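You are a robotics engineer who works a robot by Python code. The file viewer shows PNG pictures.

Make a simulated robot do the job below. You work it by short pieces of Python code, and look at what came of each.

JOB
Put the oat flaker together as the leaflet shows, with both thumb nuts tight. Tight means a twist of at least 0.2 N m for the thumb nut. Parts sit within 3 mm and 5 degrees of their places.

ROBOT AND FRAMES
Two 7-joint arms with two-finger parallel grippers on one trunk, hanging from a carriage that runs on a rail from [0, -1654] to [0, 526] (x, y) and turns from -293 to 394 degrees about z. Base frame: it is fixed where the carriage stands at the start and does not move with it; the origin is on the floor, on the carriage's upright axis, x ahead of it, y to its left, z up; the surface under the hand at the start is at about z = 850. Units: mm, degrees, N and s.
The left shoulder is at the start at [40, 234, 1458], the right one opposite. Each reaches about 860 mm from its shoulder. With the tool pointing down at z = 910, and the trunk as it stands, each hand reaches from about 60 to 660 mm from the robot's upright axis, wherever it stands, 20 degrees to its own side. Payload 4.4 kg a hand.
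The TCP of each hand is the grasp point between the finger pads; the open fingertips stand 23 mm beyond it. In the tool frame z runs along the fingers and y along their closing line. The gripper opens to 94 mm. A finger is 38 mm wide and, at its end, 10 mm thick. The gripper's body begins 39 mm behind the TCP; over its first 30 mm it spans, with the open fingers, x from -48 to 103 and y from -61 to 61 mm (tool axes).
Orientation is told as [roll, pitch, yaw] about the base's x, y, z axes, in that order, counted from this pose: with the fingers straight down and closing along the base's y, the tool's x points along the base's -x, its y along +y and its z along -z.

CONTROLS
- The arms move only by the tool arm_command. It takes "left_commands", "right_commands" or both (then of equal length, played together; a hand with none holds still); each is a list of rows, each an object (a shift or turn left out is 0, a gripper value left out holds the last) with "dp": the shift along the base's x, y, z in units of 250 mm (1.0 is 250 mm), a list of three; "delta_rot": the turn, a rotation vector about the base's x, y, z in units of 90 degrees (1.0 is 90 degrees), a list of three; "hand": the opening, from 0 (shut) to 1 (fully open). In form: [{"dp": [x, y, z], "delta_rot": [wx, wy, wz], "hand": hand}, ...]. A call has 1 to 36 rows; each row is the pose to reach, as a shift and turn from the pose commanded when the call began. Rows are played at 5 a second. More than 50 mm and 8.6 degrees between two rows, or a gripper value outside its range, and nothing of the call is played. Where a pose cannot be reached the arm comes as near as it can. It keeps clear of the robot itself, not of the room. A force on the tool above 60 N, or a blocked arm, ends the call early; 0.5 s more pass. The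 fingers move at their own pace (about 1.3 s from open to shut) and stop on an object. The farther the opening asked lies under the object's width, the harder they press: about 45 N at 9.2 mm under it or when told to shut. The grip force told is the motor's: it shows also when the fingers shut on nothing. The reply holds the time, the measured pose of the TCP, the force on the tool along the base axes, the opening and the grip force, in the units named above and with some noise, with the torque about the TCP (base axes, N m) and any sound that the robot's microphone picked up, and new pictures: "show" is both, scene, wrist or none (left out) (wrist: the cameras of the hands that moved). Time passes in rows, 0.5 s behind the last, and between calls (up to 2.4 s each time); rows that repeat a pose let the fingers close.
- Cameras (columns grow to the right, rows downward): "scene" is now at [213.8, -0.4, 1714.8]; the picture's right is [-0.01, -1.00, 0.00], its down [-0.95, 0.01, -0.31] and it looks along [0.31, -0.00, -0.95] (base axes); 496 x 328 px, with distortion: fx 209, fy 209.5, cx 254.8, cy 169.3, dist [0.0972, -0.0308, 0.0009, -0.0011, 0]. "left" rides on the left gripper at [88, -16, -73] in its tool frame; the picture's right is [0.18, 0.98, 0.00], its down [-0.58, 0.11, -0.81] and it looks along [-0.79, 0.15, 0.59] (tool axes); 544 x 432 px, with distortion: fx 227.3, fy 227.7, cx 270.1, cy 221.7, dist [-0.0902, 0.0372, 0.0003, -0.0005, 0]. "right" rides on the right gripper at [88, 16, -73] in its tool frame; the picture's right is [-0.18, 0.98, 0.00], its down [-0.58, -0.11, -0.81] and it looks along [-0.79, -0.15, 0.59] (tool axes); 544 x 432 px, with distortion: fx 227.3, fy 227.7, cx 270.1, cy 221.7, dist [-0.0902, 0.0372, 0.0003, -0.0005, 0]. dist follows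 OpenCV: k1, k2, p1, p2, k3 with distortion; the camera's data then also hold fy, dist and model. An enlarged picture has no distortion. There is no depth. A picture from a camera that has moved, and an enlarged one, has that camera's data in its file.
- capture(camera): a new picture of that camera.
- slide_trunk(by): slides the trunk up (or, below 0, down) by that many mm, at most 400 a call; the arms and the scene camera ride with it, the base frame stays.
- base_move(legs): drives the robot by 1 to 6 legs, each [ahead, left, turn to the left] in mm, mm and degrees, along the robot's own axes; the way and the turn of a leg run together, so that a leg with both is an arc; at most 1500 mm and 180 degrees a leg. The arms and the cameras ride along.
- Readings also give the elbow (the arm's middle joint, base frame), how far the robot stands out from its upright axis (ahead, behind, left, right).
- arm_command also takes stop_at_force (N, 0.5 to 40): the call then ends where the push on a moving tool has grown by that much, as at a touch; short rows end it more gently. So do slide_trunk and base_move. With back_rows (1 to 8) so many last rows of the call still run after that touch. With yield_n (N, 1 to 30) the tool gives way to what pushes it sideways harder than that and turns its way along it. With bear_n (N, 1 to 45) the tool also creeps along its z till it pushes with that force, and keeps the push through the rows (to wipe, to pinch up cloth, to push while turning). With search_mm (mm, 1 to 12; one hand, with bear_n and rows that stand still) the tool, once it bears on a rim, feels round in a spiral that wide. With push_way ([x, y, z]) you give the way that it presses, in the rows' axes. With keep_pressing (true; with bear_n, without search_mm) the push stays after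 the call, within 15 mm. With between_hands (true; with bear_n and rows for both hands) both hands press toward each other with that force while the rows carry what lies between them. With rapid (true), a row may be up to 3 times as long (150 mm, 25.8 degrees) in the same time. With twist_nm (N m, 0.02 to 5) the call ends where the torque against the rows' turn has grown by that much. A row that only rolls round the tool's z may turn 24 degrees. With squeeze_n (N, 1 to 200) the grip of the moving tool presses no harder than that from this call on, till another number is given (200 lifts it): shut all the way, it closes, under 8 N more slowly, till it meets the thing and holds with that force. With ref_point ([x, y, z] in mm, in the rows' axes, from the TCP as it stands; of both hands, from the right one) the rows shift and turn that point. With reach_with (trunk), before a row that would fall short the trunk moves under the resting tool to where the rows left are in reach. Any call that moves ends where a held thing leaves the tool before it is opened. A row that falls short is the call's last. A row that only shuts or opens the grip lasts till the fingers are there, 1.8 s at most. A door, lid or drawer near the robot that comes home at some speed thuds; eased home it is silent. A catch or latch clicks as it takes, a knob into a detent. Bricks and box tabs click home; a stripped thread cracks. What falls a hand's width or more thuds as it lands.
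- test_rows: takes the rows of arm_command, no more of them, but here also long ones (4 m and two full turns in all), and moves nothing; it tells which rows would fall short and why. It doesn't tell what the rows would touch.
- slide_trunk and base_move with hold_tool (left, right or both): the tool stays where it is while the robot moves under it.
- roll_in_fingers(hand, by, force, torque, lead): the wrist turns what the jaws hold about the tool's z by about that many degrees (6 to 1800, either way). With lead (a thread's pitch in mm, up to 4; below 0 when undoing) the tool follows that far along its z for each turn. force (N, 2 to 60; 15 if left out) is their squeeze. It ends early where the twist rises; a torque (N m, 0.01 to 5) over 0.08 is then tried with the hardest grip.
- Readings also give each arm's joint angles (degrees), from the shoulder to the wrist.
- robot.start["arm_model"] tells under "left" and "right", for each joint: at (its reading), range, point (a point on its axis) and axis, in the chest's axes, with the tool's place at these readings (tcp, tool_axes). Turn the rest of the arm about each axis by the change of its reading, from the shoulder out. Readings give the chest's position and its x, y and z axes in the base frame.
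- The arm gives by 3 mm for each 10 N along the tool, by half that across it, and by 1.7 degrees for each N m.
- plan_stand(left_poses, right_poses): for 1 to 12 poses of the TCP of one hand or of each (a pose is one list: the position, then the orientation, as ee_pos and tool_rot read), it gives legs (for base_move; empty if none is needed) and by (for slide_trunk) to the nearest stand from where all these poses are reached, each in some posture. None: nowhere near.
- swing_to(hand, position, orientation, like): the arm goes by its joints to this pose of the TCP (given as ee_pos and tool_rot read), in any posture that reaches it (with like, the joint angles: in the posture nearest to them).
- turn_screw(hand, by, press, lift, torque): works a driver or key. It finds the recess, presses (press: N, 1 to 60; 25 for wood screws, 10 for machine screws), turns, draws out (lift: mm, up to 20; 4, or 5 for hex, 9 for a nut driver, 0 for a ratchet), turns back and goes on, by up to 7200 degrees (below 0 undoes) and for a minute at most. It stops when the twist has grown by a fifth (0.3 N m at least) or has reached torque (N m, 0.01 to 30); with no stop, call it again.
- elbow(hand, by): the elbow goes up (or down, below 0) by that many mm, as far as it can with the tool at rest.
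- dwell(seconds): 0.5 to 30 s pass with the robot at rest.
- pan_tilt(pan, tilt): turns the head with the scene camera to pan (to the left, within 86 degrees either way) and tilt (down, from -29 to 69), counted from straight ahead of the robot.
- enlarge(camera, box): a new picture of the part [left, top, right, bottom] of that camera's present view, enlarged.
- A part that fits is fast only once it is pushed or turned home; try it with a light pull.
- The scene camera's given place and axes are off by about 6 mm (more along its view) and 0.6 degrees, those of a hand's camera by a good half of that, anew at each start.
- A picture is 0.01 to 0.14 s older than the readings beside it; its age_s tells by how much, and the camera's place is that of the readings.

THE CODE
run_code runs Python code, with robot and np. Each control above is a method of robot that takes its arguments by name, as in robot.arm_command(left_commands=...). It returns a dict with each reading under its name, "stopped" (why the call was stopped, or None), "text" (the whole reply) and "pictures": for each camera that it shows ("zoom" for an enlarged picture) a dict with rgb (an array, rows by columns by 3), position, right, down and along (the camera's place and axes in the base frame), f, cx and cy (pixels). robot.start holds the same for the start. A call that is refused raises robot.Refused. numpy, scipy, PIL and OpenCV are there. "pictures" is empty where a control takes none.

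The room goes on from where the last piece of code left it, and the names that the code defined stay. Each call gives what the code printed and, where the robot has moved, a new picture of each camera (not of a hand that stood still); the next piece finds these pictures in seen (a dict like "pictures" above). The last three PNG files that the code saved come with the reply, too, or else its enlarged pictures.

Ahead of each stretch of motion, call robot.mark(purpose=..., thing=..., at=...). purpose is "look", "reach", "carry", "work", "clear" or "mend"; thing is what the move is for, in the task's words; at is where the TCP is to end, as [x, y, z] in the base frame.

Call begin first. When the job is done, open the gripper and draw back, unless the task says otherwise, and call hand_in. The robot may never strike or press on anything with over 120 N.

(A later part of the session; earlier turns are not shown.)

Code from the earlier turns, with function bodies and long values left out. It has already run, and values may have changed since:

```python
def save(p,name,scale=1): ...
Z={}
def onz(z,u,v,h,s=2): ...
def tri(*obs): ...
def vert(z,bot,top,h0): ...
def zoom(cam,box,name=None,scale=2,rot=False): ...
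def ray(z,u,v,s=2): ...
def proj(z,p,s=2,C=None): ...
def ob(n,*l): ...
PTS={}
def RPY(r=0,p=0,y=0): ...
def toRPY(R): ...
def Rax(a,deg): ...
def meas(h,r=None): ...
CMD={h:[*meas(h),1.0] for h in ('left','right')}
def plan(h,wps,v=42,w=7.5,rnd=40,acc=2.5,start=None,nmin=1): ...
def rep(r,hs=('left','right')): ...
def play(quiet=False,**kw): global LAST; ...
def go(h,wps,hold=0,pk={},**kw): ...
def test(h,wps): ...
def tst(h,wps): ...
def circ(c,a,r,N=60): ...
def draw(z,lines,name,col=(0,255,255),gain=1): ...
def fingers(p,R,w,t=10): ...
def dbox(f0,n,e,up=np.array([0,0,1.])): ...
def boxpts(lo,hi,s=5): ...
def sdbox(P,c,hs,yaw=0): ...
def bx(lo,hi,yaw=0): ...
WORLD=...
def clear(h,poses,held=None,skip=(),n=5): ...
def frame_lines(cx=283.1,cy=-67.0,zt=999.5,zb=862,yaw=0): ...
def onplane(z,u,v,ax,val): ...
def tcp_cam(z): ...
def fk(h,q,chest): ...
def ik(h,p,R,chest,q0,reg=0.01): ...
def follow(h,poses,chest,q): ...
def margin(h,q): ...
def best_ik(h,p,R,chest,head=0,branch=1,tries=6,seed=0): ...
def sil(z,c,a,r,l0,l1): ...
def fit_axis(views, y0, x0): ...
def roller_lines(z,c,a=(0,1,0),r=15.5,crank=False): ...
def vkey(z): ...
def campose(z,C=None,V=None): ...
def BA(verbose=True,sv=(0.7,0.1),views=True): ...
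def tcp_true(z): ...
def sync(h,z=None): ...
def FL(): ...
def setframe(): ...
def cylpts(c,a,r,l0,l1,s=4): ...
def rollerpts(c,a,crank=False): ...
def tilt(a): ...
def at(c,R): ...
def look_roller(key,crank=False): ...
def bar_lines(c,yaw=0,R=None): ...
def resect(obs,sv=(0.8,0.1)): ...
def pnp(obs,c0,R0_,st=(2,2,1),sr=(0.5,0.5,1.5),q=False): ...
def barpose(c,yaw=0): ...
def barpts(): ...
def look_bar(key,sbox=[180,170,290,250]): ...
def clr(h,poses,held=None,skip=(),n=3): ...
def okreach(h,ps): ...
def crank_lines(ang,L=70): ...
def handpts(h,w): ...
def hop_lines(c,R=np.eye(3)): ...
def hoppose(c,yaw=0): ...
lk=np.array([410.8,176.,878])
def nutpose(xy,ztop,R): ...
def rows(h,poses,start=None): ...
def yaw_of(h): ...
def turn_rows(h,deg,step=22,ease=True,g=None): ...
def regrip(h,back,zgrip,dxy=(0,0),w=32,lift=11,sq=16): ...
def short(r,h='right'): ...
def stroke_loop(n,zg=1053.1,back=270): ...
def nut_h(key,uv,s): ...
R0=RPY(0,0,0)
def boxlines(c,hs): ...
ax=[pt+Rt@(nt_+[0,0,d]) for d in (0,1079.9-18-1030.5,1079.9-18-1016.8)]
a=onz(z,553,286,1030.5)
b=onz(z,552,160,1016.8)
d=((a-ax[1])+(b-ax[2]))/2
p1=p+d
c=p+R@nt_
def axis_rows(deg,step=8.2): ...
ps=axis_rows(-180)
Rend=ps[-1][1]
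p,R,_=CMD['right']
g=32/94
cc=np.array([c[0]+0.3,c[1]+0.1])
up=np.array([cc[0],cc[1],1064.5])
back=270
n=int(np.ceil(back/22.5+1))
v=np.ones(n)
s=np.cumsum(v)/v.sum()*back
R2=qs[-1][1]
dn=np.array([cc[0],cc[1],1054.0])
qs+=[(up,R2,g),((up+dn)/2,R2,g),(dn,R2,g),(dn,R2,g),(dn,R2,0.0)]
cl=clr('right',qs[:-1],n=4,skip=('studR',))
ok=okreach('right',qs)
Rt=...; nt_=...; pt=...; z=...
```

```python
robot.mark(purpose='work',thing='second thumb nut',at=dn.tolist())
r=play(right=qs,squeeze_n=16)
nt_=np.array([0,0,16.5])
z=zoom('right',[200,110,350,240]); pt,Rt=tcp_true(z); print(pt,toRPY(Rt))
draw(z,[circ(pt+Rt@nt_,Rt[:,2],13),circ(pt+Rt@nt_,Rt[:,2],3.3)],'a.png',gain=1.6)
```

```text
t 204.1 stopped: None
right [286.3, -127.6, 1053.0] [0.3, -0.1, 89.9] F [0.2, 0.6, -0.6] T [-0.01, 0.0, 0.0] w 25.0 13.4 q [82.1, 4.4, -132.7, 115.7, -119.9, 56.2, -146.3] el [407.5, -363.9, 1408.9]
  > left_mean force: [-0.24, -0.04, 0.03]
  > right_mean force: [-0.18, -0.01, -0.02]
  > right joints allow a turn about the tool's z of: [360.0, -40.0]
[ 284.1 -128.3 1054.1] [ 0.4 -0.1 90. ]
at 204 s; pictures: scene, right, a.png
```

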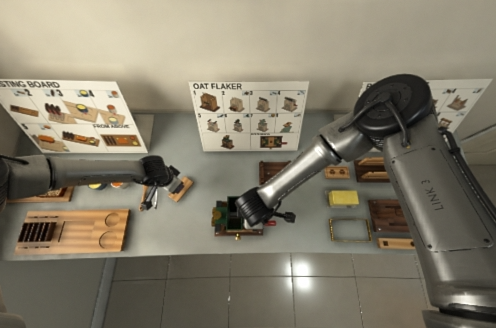

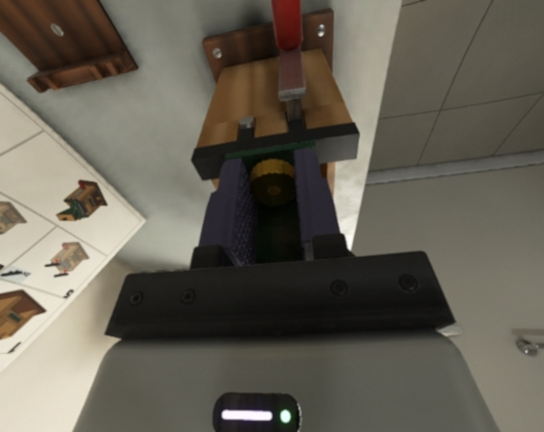

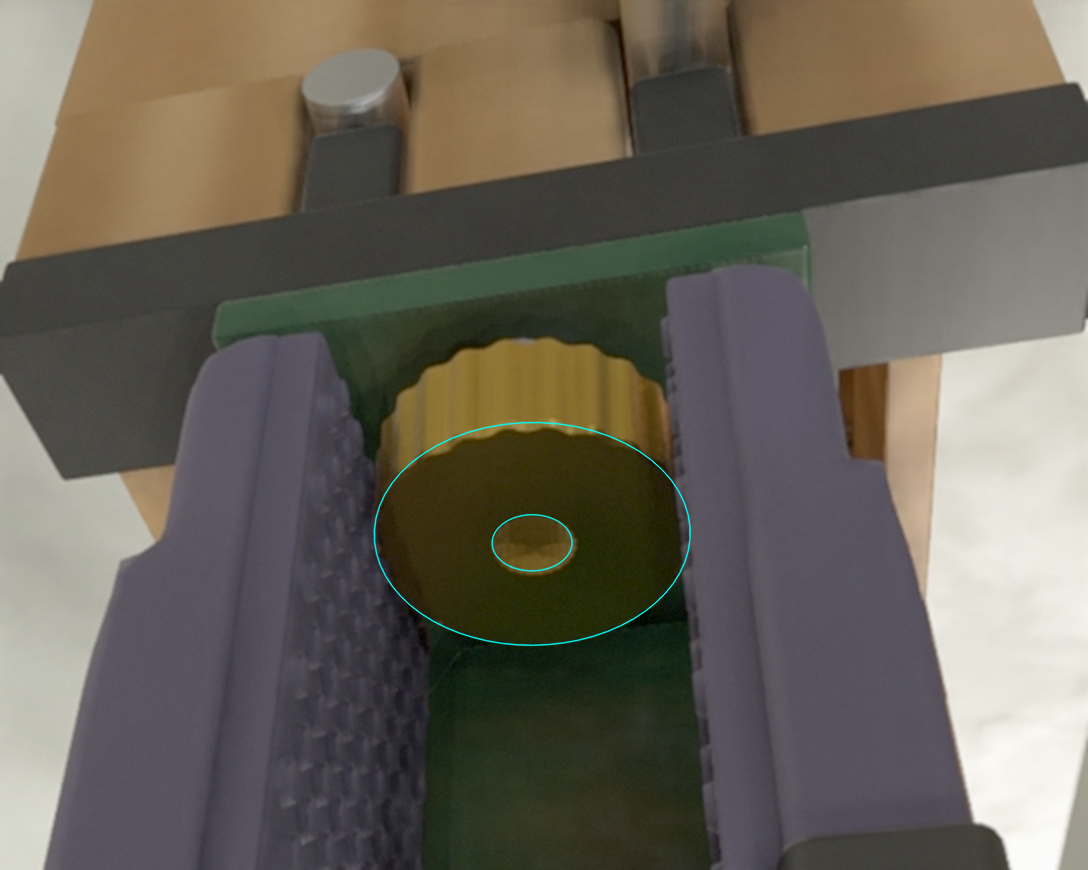

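```python
r=play(right=turn_rows('right',-270,step=20),bear_n=2,twist_nm=0.15,quiet=True); short(r)
if not r['stopped']:
    r=stroke_loop(2,zg=1053.5,back=270)
z=zoom('right',[200,110,350,240]); pt,Rt=tcp_true(z); print(pt,toRPY(Rt))
draw(z,[circ(pt+Rt@nt_,Rt[:,2],13),circ(pt+Rt@nt_,Rt[:,2],3.3)],'a.png',gain=1.6)
```

```text
t 207.6 None [285.5, -129.2, 1052.5] [0.2, 0.0, 179.4] F [-1.6, -0.1, 2.2] T [0.01, 0.07, -0.01] w 25.0 12.8 el [227.3, -446.9, 1162.7] []
t 213.5 None [284.8, -128.6, 1051.9] [-0.2, 0.0, 89.7] F [-0.3, -0.9, -0.3] T [-0.01, 0.03, -0.01] w 25.0 13.3 el [406.1, -363.4, 1404.6] []
t 217.0 None [283.8, -129.6, 1051.9] [0.2, -0.2, 179.5] F [-0.1, 0.0, -0.4] T [-0.01, 0.01, 0.02] w 25.0 12.8 el [222.1, -445.6, 1164.4] []
t 222.3 None [284.6, -127.7, 1053.8] [-0.2, 0.0, 89.7] F [-0.2, -0.6, 0.1] T [-0.05, 0.01, 0.03] w 25.0 13.1 el [405.7, -368.0, 1402.8] []
t 225.8 None [284.6, -127.9, 1053.3] [0.0, -0.2, 179.7] F [-1.2, 1.0, 2.7] T [0.01, 0.0, 0.0] w 25.0 13.0 el [224.2, -442.8, 1160.5] []
[ 284.2 -129.6 1053.2] [  0.   -0.3 179.8]
at 226 s; pictures: scene, right, a.png
```

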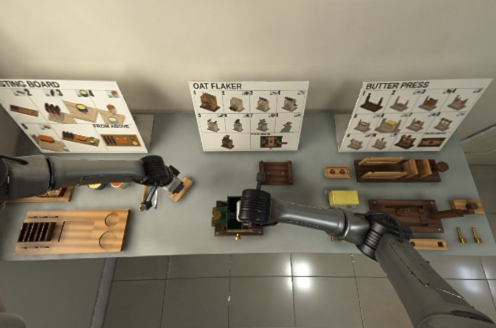

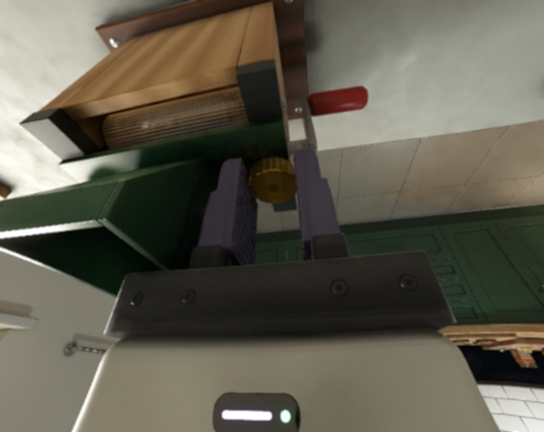

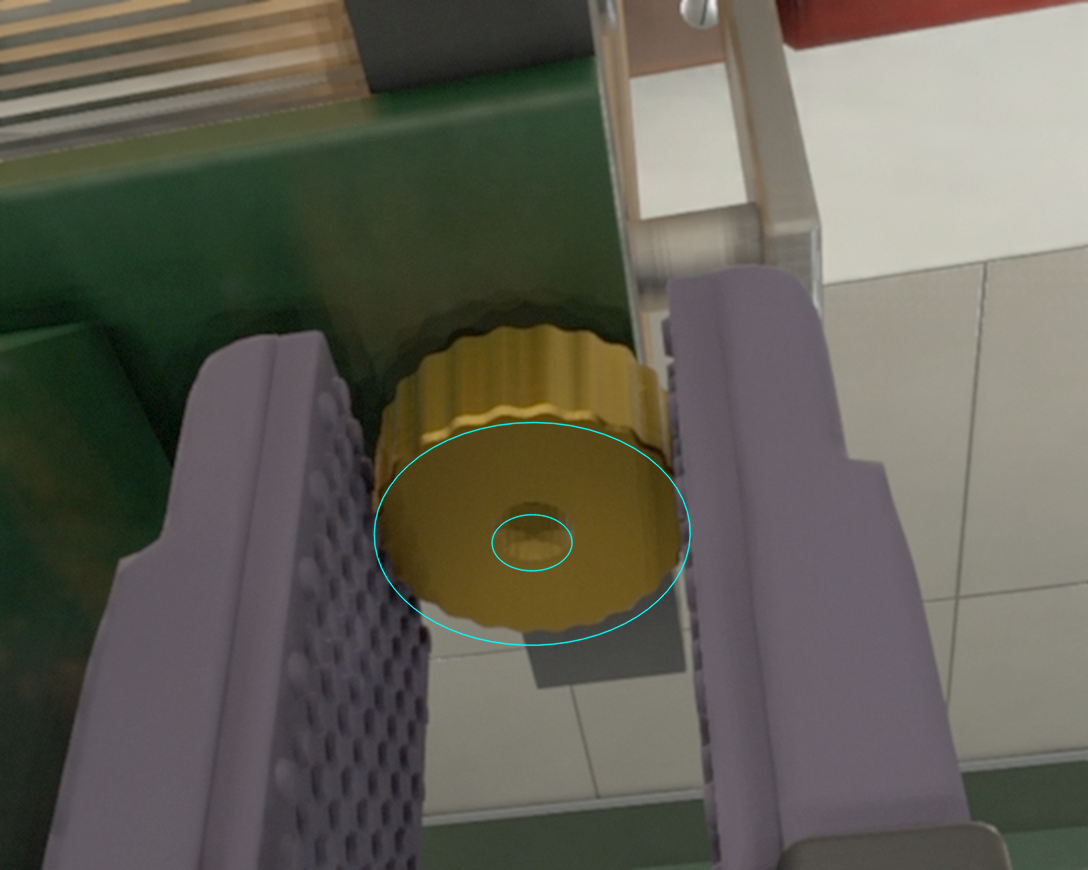

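```python
r=stroke_loop(3,zg=1053.0,back=270)
z=zoom('right',[200,110,350,240]); pt,Rt=tcp_true(z); print(pt,toRPY(Rt))
draw(z,[circ(pt+Rt@nt_,Rt[:,2],13),circ(pt+Rt@nt_,Rt[:,2],3.3)],'a.png',gain=1.6)
```

```text
t 231.4 None [284.6, -127.9, 1051.6] [0.0, -0.3, 89.7] F [-0.3, -0.9, -0.3] T [0.0, 0.02, 0.03] w 25.0 12.6 el [407.7, -360.0, 1406.7] []
t 234.9 None [285.2, -129.1, 1050.1] [0.0, -0.1, 179.6] F [0.5, 0.0, 0.1] T [0.04, 0.02, 0.02] w 25.0 13.5 el [229.3, -448.6, 1166.3] []
t 240.6 None [285.5, -128.8, 1053.3] [-0.1, -0.1, 89.7] F [-0.5, -0.3, 0.2] T [-0.02, -0.01, 0.01] w 25.0 12.5 el [407.3, -364.6, 1406.0] []
t 243.6 stopped in row 12 (right hand): the torque grew by the amount asked; the commanded pose is now the measured one [285.7, -128.8, 1053.0] [-0.1, -0.4, -106.6] F [-0.3, 0.5, -1.0] T [-0.02, 0.01, -0.04] w 25.0 13.4 el [296.6, -455.4, 1224.8] []
[ 286.5 -127.3 1051.8] [  -0.1   -0.4 -106.5]
at 244 s; pictures: scene, right, a.png
```

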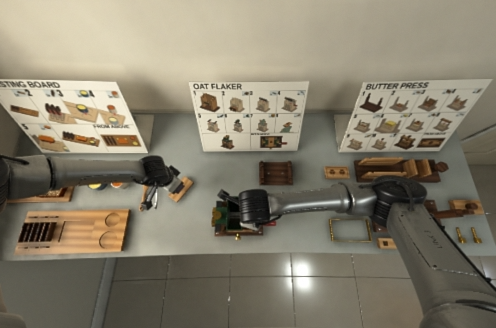

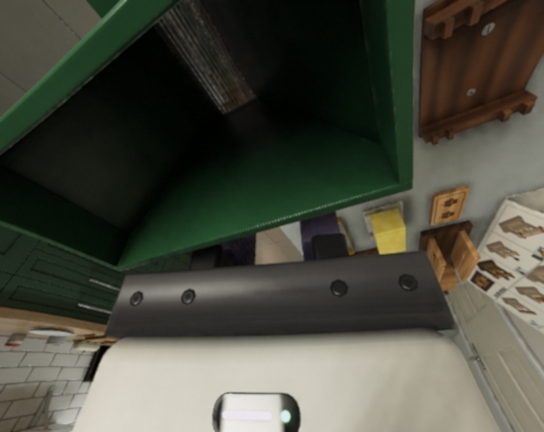

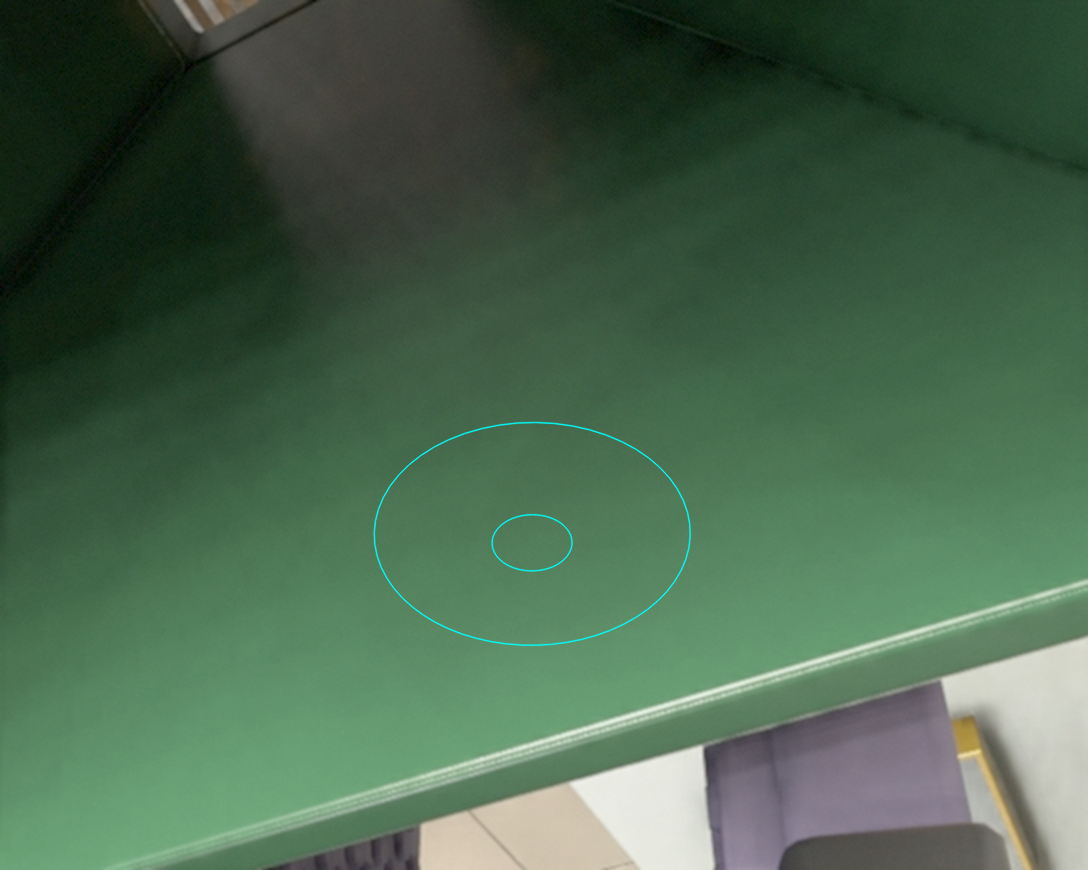

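```python
p,R,_=CMD['right']
ps=[(p,R,0.0)]*2+[(p,Rax('z',-2*i)@R,0.0) for i in range(1,19)]
clr('right',ps,held=(np.zeros((1,3))+[0,0,10],25),n=3,skip=('studR',))
robot.mark(purpose='work',thing='second thumb nut',at=p.tolist())
r=play(right=ps,twist_nm=0.4,squeeze_n=200)
Z['t2']=zoom('left',[0,0,544,432],'a.png')
```

```text
[(('fingers', 'funnel'), (2.6, 19)), (('rail', 'funnel'), (4.7, 19)), (('fingers', 'plate'), (13.2, 0))]
t 247.8 stopped: stopped in row 9 (right hand): the torque grew by the amount asked; the commanded pose is now the measured one
right [285.8, -128.9, 1053.0] [-0.1, -0.3, -118.8] F [1.3, -0.8, 0.8] T [0.01, -0.02, -0.15] w 24.1 42.6 q [42.6, 19.9, -89.9, 115.4, -137.0, 94.3, 32.6] el [283.9, -454.4, 1215.2]
  > right joints allow a turn about the tool's z of: [170.0, -240.0]
  > stopped in row 9 (right hand): the torque grew by the amount asked; the commanded pose is now the measured one
at 248 s; pictures: scene, right, a.png
```

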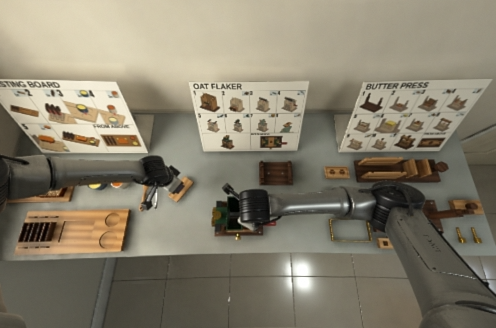

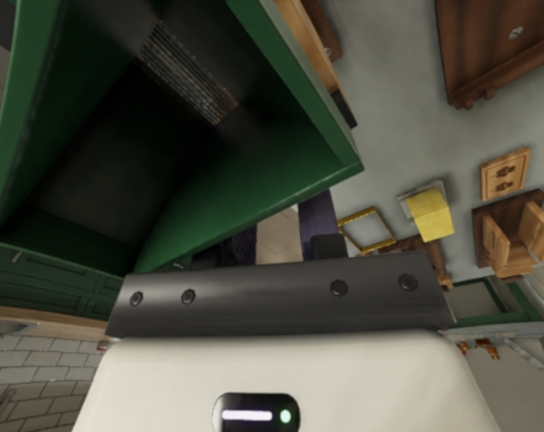

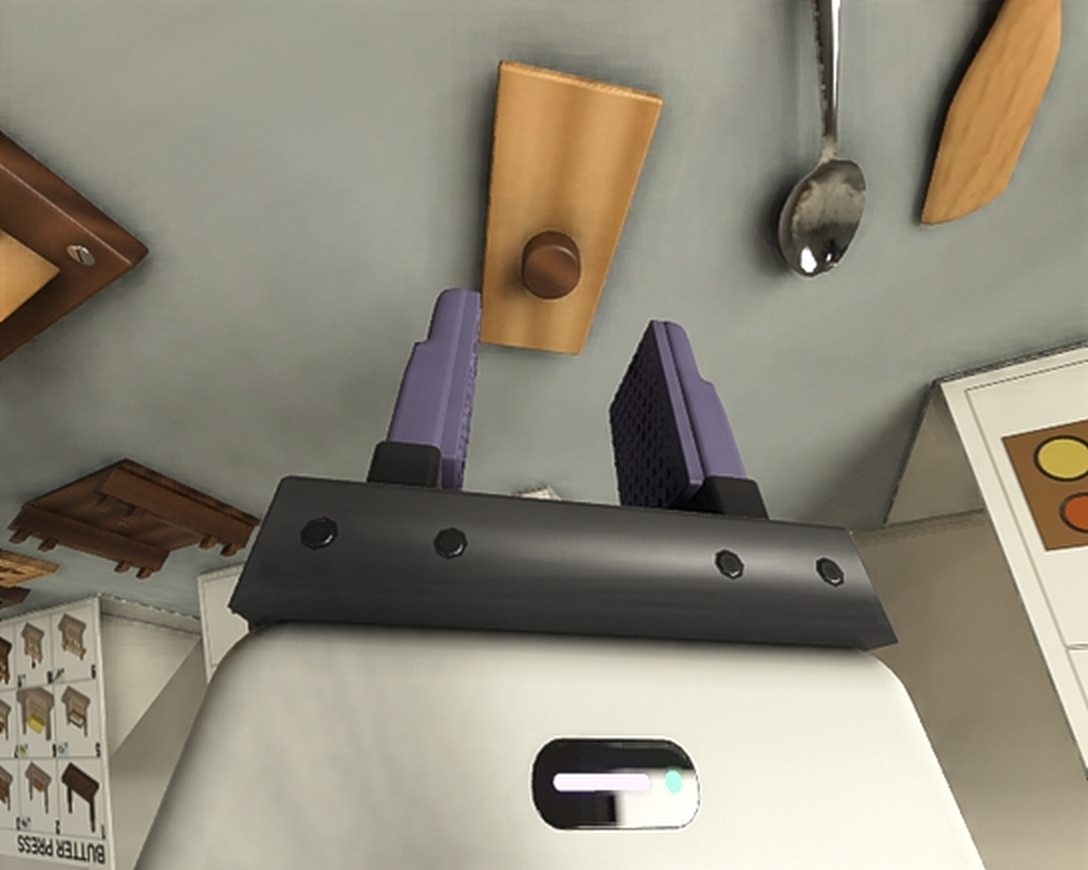

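```python
z=zoom('left',[200,15,380,195]); Z['lid1']=z; pt,Rt=tcp_true(z); print(pt,toRPY(Rt))
def lid_lines(c,yaw,ztop):
    Rz=Rax('z',yaw); P=[np.array([c[0],c[1],ztop])+Rz@np.array([a*50.2,b*24.5,0]) for a,b in ((1,1),(1,-1),(-1,-1),(-1,1),(1,1))]
    return [P,circ([c[0],c[1],ztop+17.5],[0,0,1],10)]
draw(z,lid_lines(lk,-36,860.5),'a.png')
print([k for k in PTS if 'lid' in k.lower() or k.startswith('l')])
g1=lk+[0,0,12]; Rl_=RPY(0,0,-36)
t=plan('left',[(g1,Rl_,44),(g1+[0,0,80],Rl_,0),([370,110,1165],RPY(0,0,-20),0),([285.1,-67.9,1165],R0,0),([285.1,-67.9,1122],R0,0)],v=45)
print(len(t)); print(robot.test_rows(left_commands=rows('left',t))['text'])
```

```text
[410.2 177.4 946.5] [  0.3   0.2 -36.1]
['lf_bl', 'lf_br', 'lf_m0', 'lf_l1', 'lf_q1', 'lf_m1', 'lf_t1', 'lf_t2', 'lf_t3', 'lf_r2', 'ldA', 'ldB', 'ldC', 'ldD', 'ldK']
15
left hand would fall short: row 13, 14, 15 (row 13: the arm would meet the other arm; short by 32.0 mm and 3.0 degrees; the last pose is in reach with the trunk moved by -150.0 mm; with reach_with the robot looks for a place from which the rows are in reach)
at 248 s; pictures: scene, a.png
```

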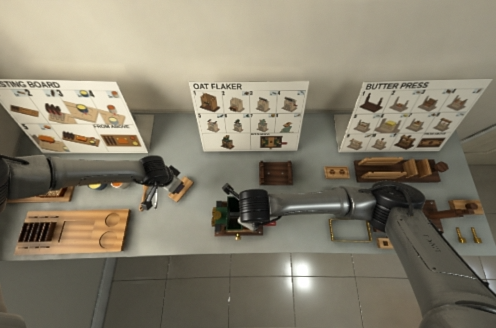

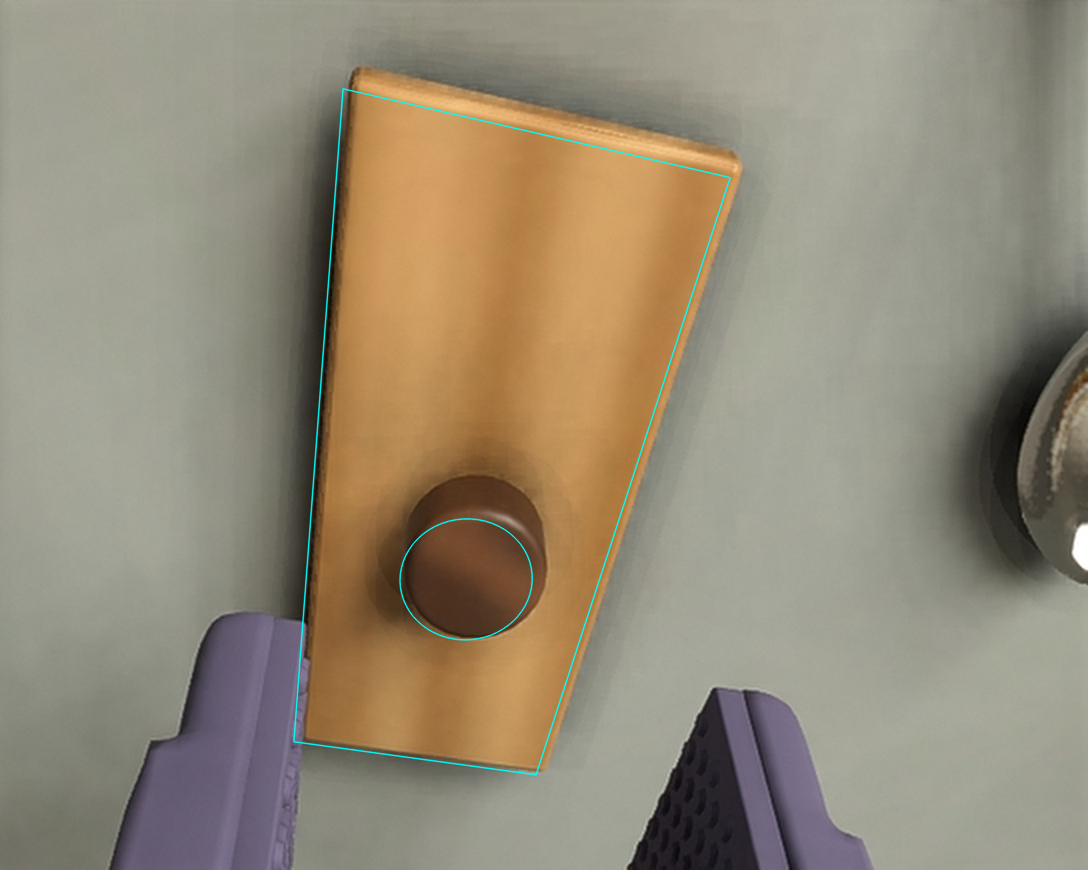

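```python
WORLD['nutR']=(np.array([284.5,-128.0,1025.]),np.array([9,9,8.4]),0)
p,R,_=CMD['right']; g=31/94
pre=[(p,R,g),(p+[0,-0.8,6],R,g)]
parkR=np.array([300,-350,1150.]); RpR=RPY(0,0,-75)
pr=pre+plan('right',[(p+[0,-4,45],R,31),(p+[3,-60,95],RPY(0,0,-110),45),(parkR,RpR,60)],rnd=30,start=pre[-1])
clr('right',pr[1:],n=4,skip=('studR','nutR'))
pL,RL,gL=CMD['left']
g1=np.array([411.6,175.9,890.0])
pl=[(pL,RL,gL)]+plan('left',[(g1,Rl_,38)],v=12,acc=2)
print(len(pr),len(pl))
t=plan('left',[(g1+[0,0,80],Rl_,0),([370,110,1165],RPY(0,0,-20),0),([285.1,-67.9,1165],R0,0),([285.1,-67.9,1122],R0,0)],v=45,start=pl[-1])
a=pl+[pl[-1]]*(len(pr)-len(pl))+t; b=pr+[pr[-1]]*(len(a)-len(pr))
print(len(a)); print(robot.test_rows(left_commands=rows('left',a),right_commands=rows('right',b))['text'])
```

```text
[(('fingers', 'funnel'), (4.9, 0)), (('rail', 'funnel'), (10.7, 0)), (('fingers', 'plate'), (19.3, 0)), (('fingers', 'barR'), (23.9, 0))]
12 8
26
every row is in reach
at 248 s; pictures: scene
```

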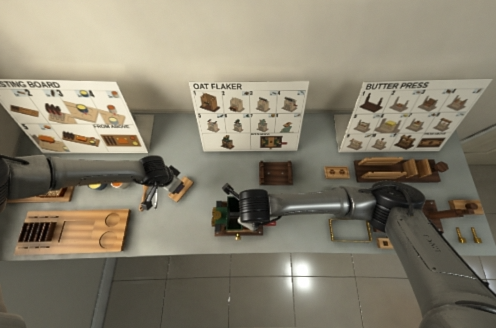

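```python
robot.mark(purpose='reach',thing='lid',at=g1.tolist())
pl=[(pL,RL,gL)]*3+plan('left',[(g1,Rl_,38)],v=9,acc=2)
n=max(len(pl),len(pr))+1
r=play(left=pl+[pl[-1]]*(n-len(pl)),right=pr+[pr[-1]]*(n-len(pr)))
z=zoom('left',[170,10,400,250]); Z['lid2']=z; pt,Rt=tcp_true(z); print(pt,toRPY(Rt))
cen=pt+Rt@np.array([0,0,pt[2]-878])
draw(z,lid_lines(cen,toRPY(Rt)[2],860.5),'a.png')
Z['sc10']=zoom('scene',[200,180,290,250],'b.png')
```

```text
t 251.6 stopped: None
left [411.8, 176.5, 887.8] [0.0, 0.1, -36.0] F [0.8, -0.2, -0.1] T [-0.03, -0.03, -0.02] w 38.6 0.1 q [62.7, 38.1, -127.6, 81.1, -114.1, 35.8, -152.6] el [308.1, 324.3, 1319.7]
right [299.1, -350.1, 1150.7] [0.1, 0.2, -74.9] F [0.8, 0.2, 0.4] T [0.01, 0.0, 0.0] w 59.9 0.0 q [55.4, 59.5, -88.4, 138.6, -123.0, 84.5, -24.7] el [218.5, -663.4, 1360.1]
  > left joints allow a turn about the tool's z of: [30.0, -360.0]
  > right joints allow a turn about the tool's z of: [220.0, -170.0]
[411.7 177.5 887.9] [  0.1   0.1 -36. ]
at 252 s; pictures: scene, right, left, a.png, b.png
```

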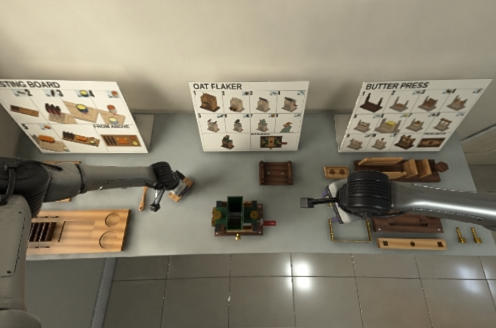

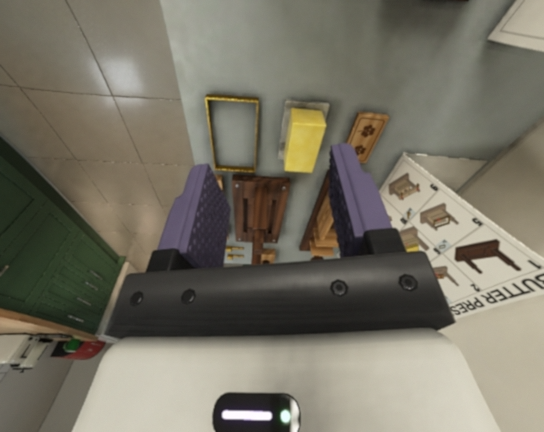

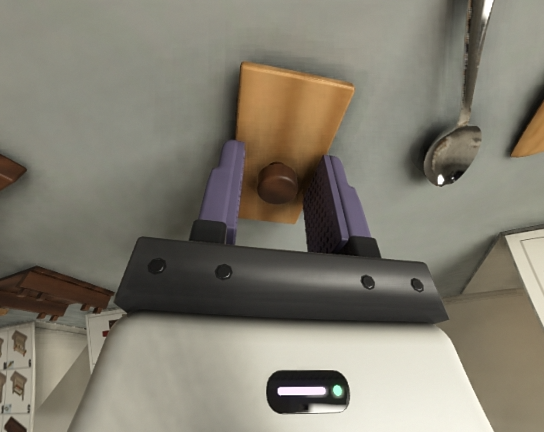

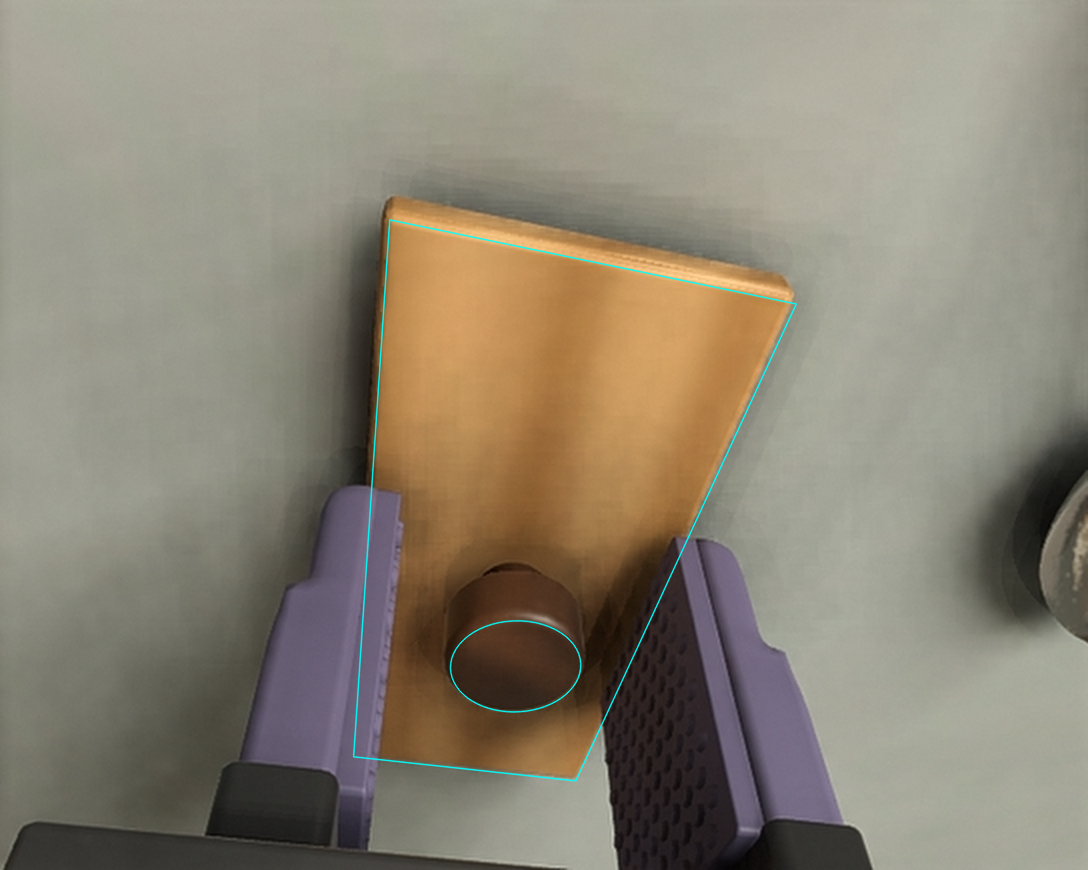

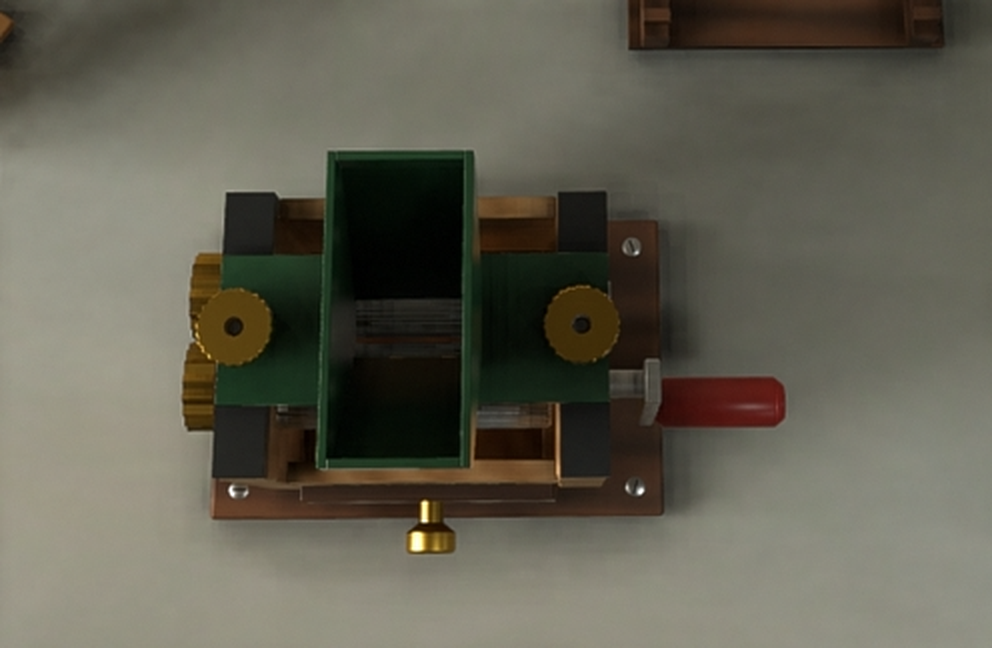

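```python
p,R,g=CMD['left']
r=play(left=[(p,R,0.0),(p,R,0.0)],squeeze_n=28)
z=zoom('left',[170,10,400,250]); Z['lid3']=z; pt,Rt=tcp_true(z); print(pt,toRPY(Rt))
cen=pt+Rt@np.array([0,0,10.0])
draw(z,lid_lines(cen,toRPY(Rt)[2],cen[2]-17.5),'a.png')
```

```text
t 253.2 stopped: None
left [411.8, 176.6, 887.8] [0.0, 0.1, -36.0] F [0.0, -0.8, 0.4] T [-0.03, -0.01, -0.02] w 20.1 26.5 q [62.7, 38.1, -127.6, 81.1, -114.1, 35.8, -152.6] el [308.1, 324.3, 1319.7]
  > left_mean force: [0.13, -0.07, 0.01]
  > right_mean force: [-0.2, -0.22, 0.26]
  > left joints allow a turn about the tool's z of: [30.0, -360.0]
[411.7 177.6 887.9] [  0.1   0.1 -36. ]
at 253 s; pictures: scene, left, a.png
```

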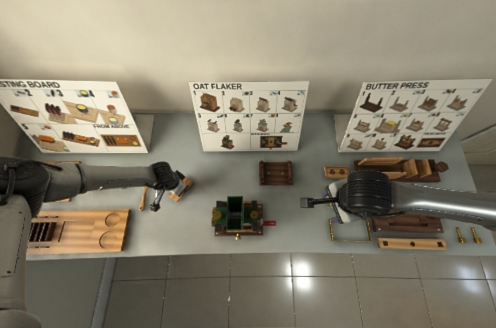

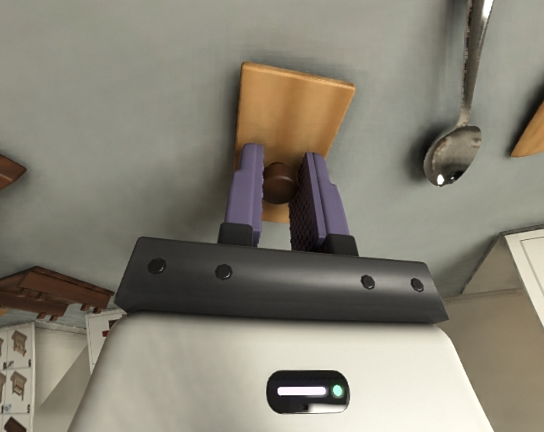

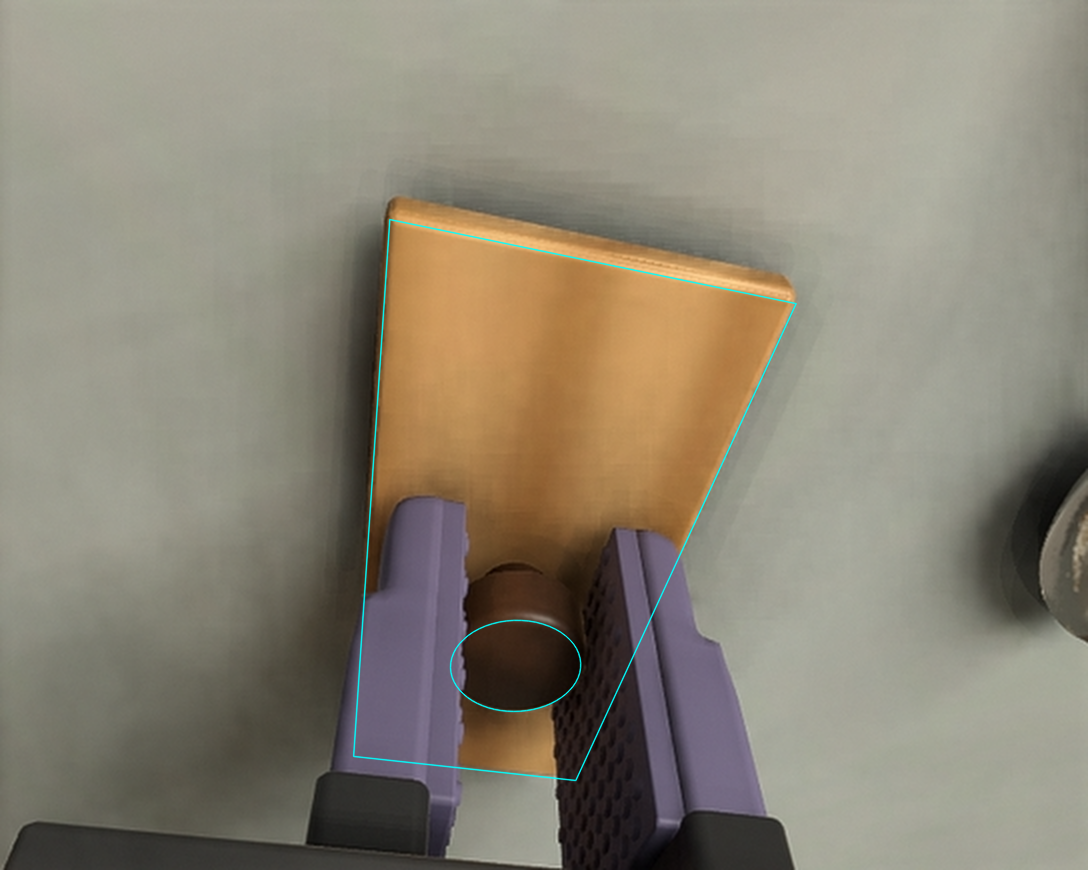

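```python
LP=np.vstack([boxpts([-50.2,-24.5,27.5],[50.2,24.5,33],5),boxpts([-44,-20,33],[44,20,38],5)])
p,R,g=CMD['left']; HC=np.array([285.1,-67.9])
hov=np.array([HC[0],HC[1],1146.])
wps=[(p+[0,0,60],R,0),([385,125,1120],RPY(0,0,-22),0),([310,-15,1175],RPY(0,0,-2),0),(hov+[0,0,14],R0,0),(hov,R0,0)]
ps=[(p+[0,0,3],R,0.0)]; ps+=plan('left',wps,v=38,rnd=50,acc=3,start=ps[0])
print(len(ps)); cl=clr('left',ps[1:],held=(LP,20),skip=('lid',),n=4); ok=okreach('left',ps)
if ok and cl>8:
    robot.mark(purpose='carry',thing='lid',at=[HC[0],HC[1],1121])
    r=play(left=ps+[ps[-1]]*2)
    z=zoom('left',[190,0,410,240]); Z['lid4']=z; pt,Rt=tcp_true(z); print(pt,toRPY(Rt))
    cen=pt+Rt@np.array([0,0,10.0])
    RIM=[[235.3,-43.9,1087.7],[335,-43.9,1087.7],[335,-91.8,1087.7],[235.3,-91.8,1087.7],[235.3,-43.9,1087.7]]
    draw(z,lid_lines(cen,toRPY(Rt)[2],cen[2]-17.5)+[RIM],'a.png',gain=1.3)
```

```text
17
[(('held', 'counter'), (11.5, 0)), (('held', 'funnel'), (20.8, 15)), (('fingers', 'counter'), (26.5, 0)), (('fingers', 'funnel'), (35.8, 15))]
every row is in reach
t 257.1 stopped: None
left [285.9, -67.6, 1144.8] [0.3, 0.0, -0.1] F [-0.8, 1.0, -1.0] T [-0.03, 0.01, 0.04] w 20.1 26.4 q [76.9, 23.0, -112.5, 130.7, -117.5, 78.2, -67.0] el [383.8, 231.3, 1389.0]
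  > left_mean force: [0.33, -0.53, -0.92]
  > right_mean force: [-0.08, -0.43, 0.12]
  > left joints allow a turn about the tool's z of: [130.0, -260.0]
[ 284.6  -68.  1145. ] [ 0.3  0.1 -0.1]
at 257 s; pictures: scene, left, a.png
```

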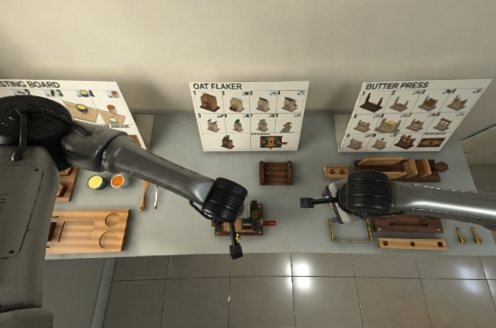

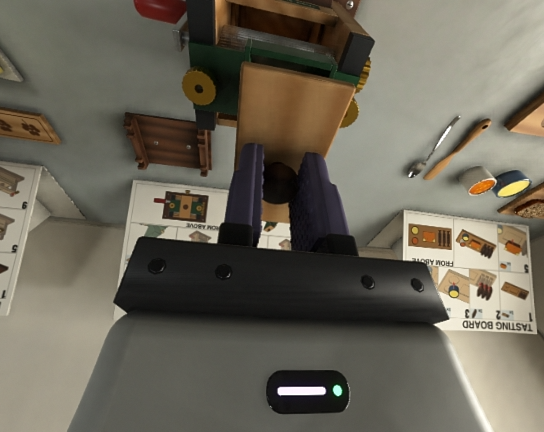

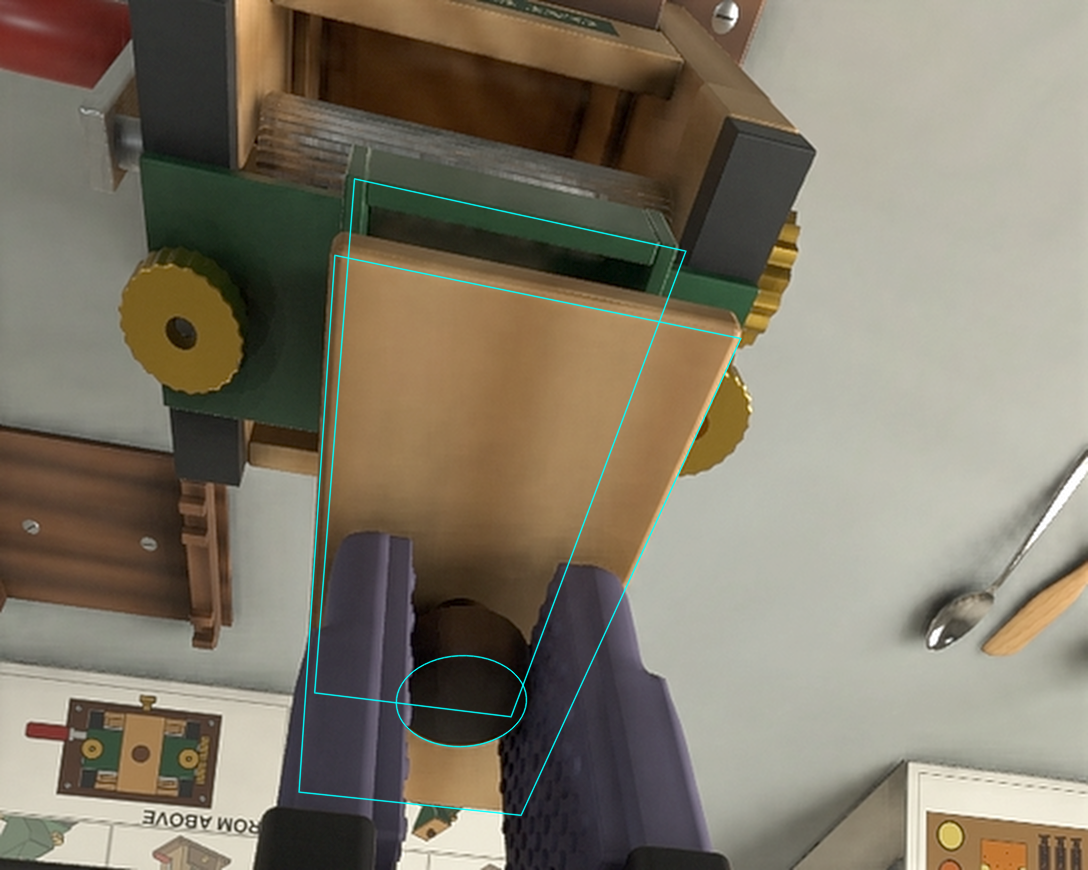

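```python
z=zoom('left',[235,25,365,125]); Z['lid5']=z; pt,Rt=tcp_true(z)
cen=pt+Rt@np.array([0,0,10.0])
LL=[[pt+Rt@np.array([a*50.2,b*24.5,zz]) for a,b in ((1,1),(1,-1),(-1,-1),(-1,1),(1,1))] for zz in (27.5,)]
draw(z,[],'a.png',gain=1.6)
print(proj(z,np.array(RIM)[[3,0]]),proj(z,np.array(LL[0])[[1,0]]))
```

```text
[[105.3 201.8]
 [868.5 368.2]] [[ 62.3 377.1]
 [998.2 571.2]]
at 257 s; pictures: a.png
```

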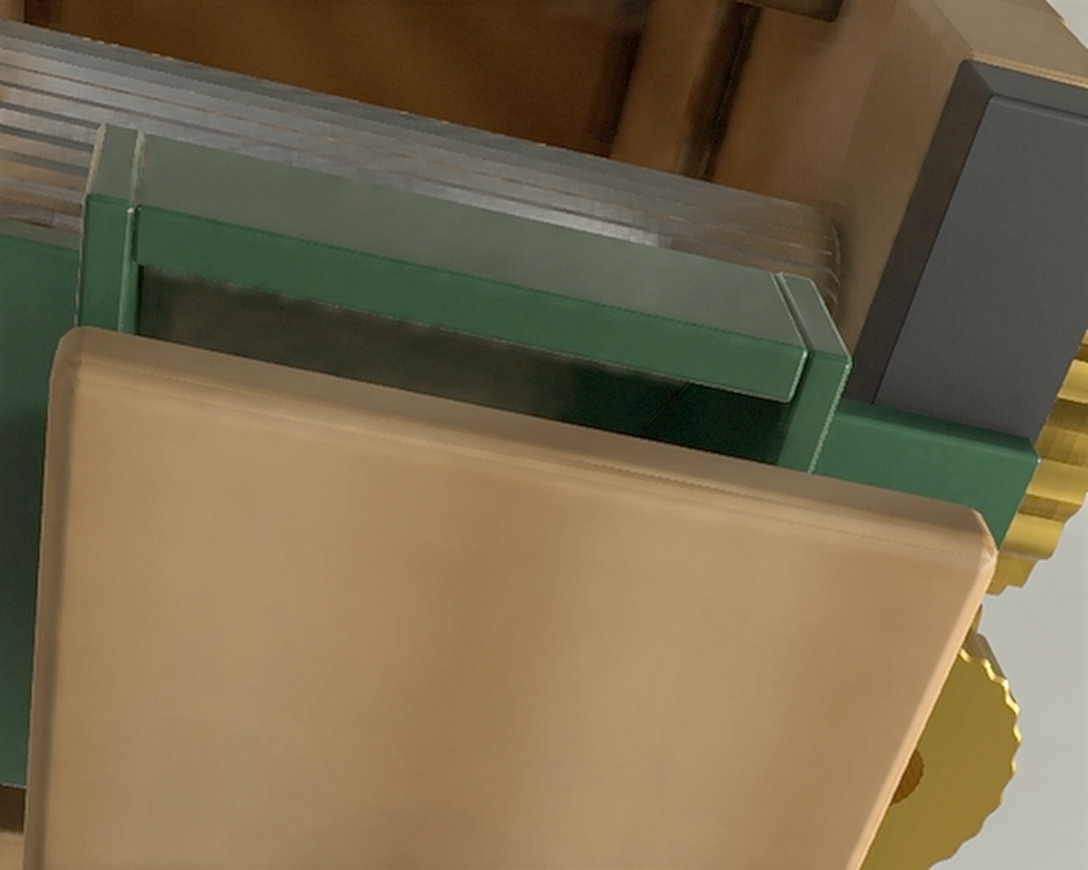

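```python
a=onz(z,87,195,1087.7); b=onz(z,851,359,1087.7)
zl=pt[2]-27.5
c1=onz(z,55,368,zl-0.5); c2=onz(z,1001,560,zl-0.5)
print(a,b,np.linalg.norm(b-a),np.degrees(np.arctan2(-(b-a)[0],(b-a)[1])))
print(c1,c2,np.linalg.norm(c2-c1),np.degrees(np.arctan2(-(c2-c1)[0],(c2-c1)[1])))
print((a+b)/2-(c1+c2)/2, (a+b)/2+[49.85,0,0], pt+Rt@np.array([0,0,33]))
```

```text
[ 235.2  -92.9 1087.7] [ 235.   -45.2 1087.7] 47.7009235533312 0.1664896268235254
[ 234.1  -92.7 1117. ] [ 234.1  -43.1 1117. ] 49.59767661730892 0.044069328961413544
[  1.   -1.2 -29.3] [ 284.9  -69.  1087.7] [ 284.5  -67.8 1112. ]
at 257 s; pictures: none, as the robot has not moved
```

```python
p,R,g=CMD['left']; R1=Rax('z',0.1)@Rax('x',-0.2)@R; p1=p+[0.5,-1.05,0]
ps=plan('left',[(p1+[0,0,-8],R1,0),(p1+[0,0,-16],R1,0)],v=5,acc=1,rnd=2)
ps+=[(p1+[0,0,-16-2*i],R1,0) for i in range(1,8)]
robot.mark(purpose='carry',thing='lid',at=[float(p1[0]),float(p1[1]),1120.5])
r=play(left=ps,stop_at_force=3.5)
z=zoom('left',[190,0,410,240]); Z['lid6']=z; pt,Rt=tcp_true(z); print(pt,toRPY(Rt))
cen=pt+Rt@np.array([0,0,10.0])
draw(z,lid_lines(cen,toRPY(Rt)[2],cen[2]-17.5),'a.png',gain=1.3)
z=zoom('left',[235,25,365,125]); Z['lid7']=z; draw(z,[],'b.png',gain=1.6)
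```

```text
t 259.8 stopped: stopped in row 11 (left hand): the force on the tool changed by as much as was asked; the commanded pose now lies on the row's line, as far along as the tool got
left [286.5, -69.1, 1120.7] [-0.1, 0.0, -0.1] F [-0.2, 0.3, -0.1] T [0.03, 0.01, 0.0] w 20.1 26.0 q [74.5, 22.9, -114.1, 128.4, -120.7, 76.5, -67.9] el [380.7, 229.6, 1375.6]
  > left joints allow a turn about the tool's z of: [130.0, -270.0]
  > stopped in row 11 (left hand): the force on the tool changed by as much as was asked; the commanded pose now lies on the row's line, as far along as the tool got
[ 285.5  -69.2 1120.7] [-0.1  0.  -0.1]
at 260 s; pictures: scene, left, a.png, b.png
```

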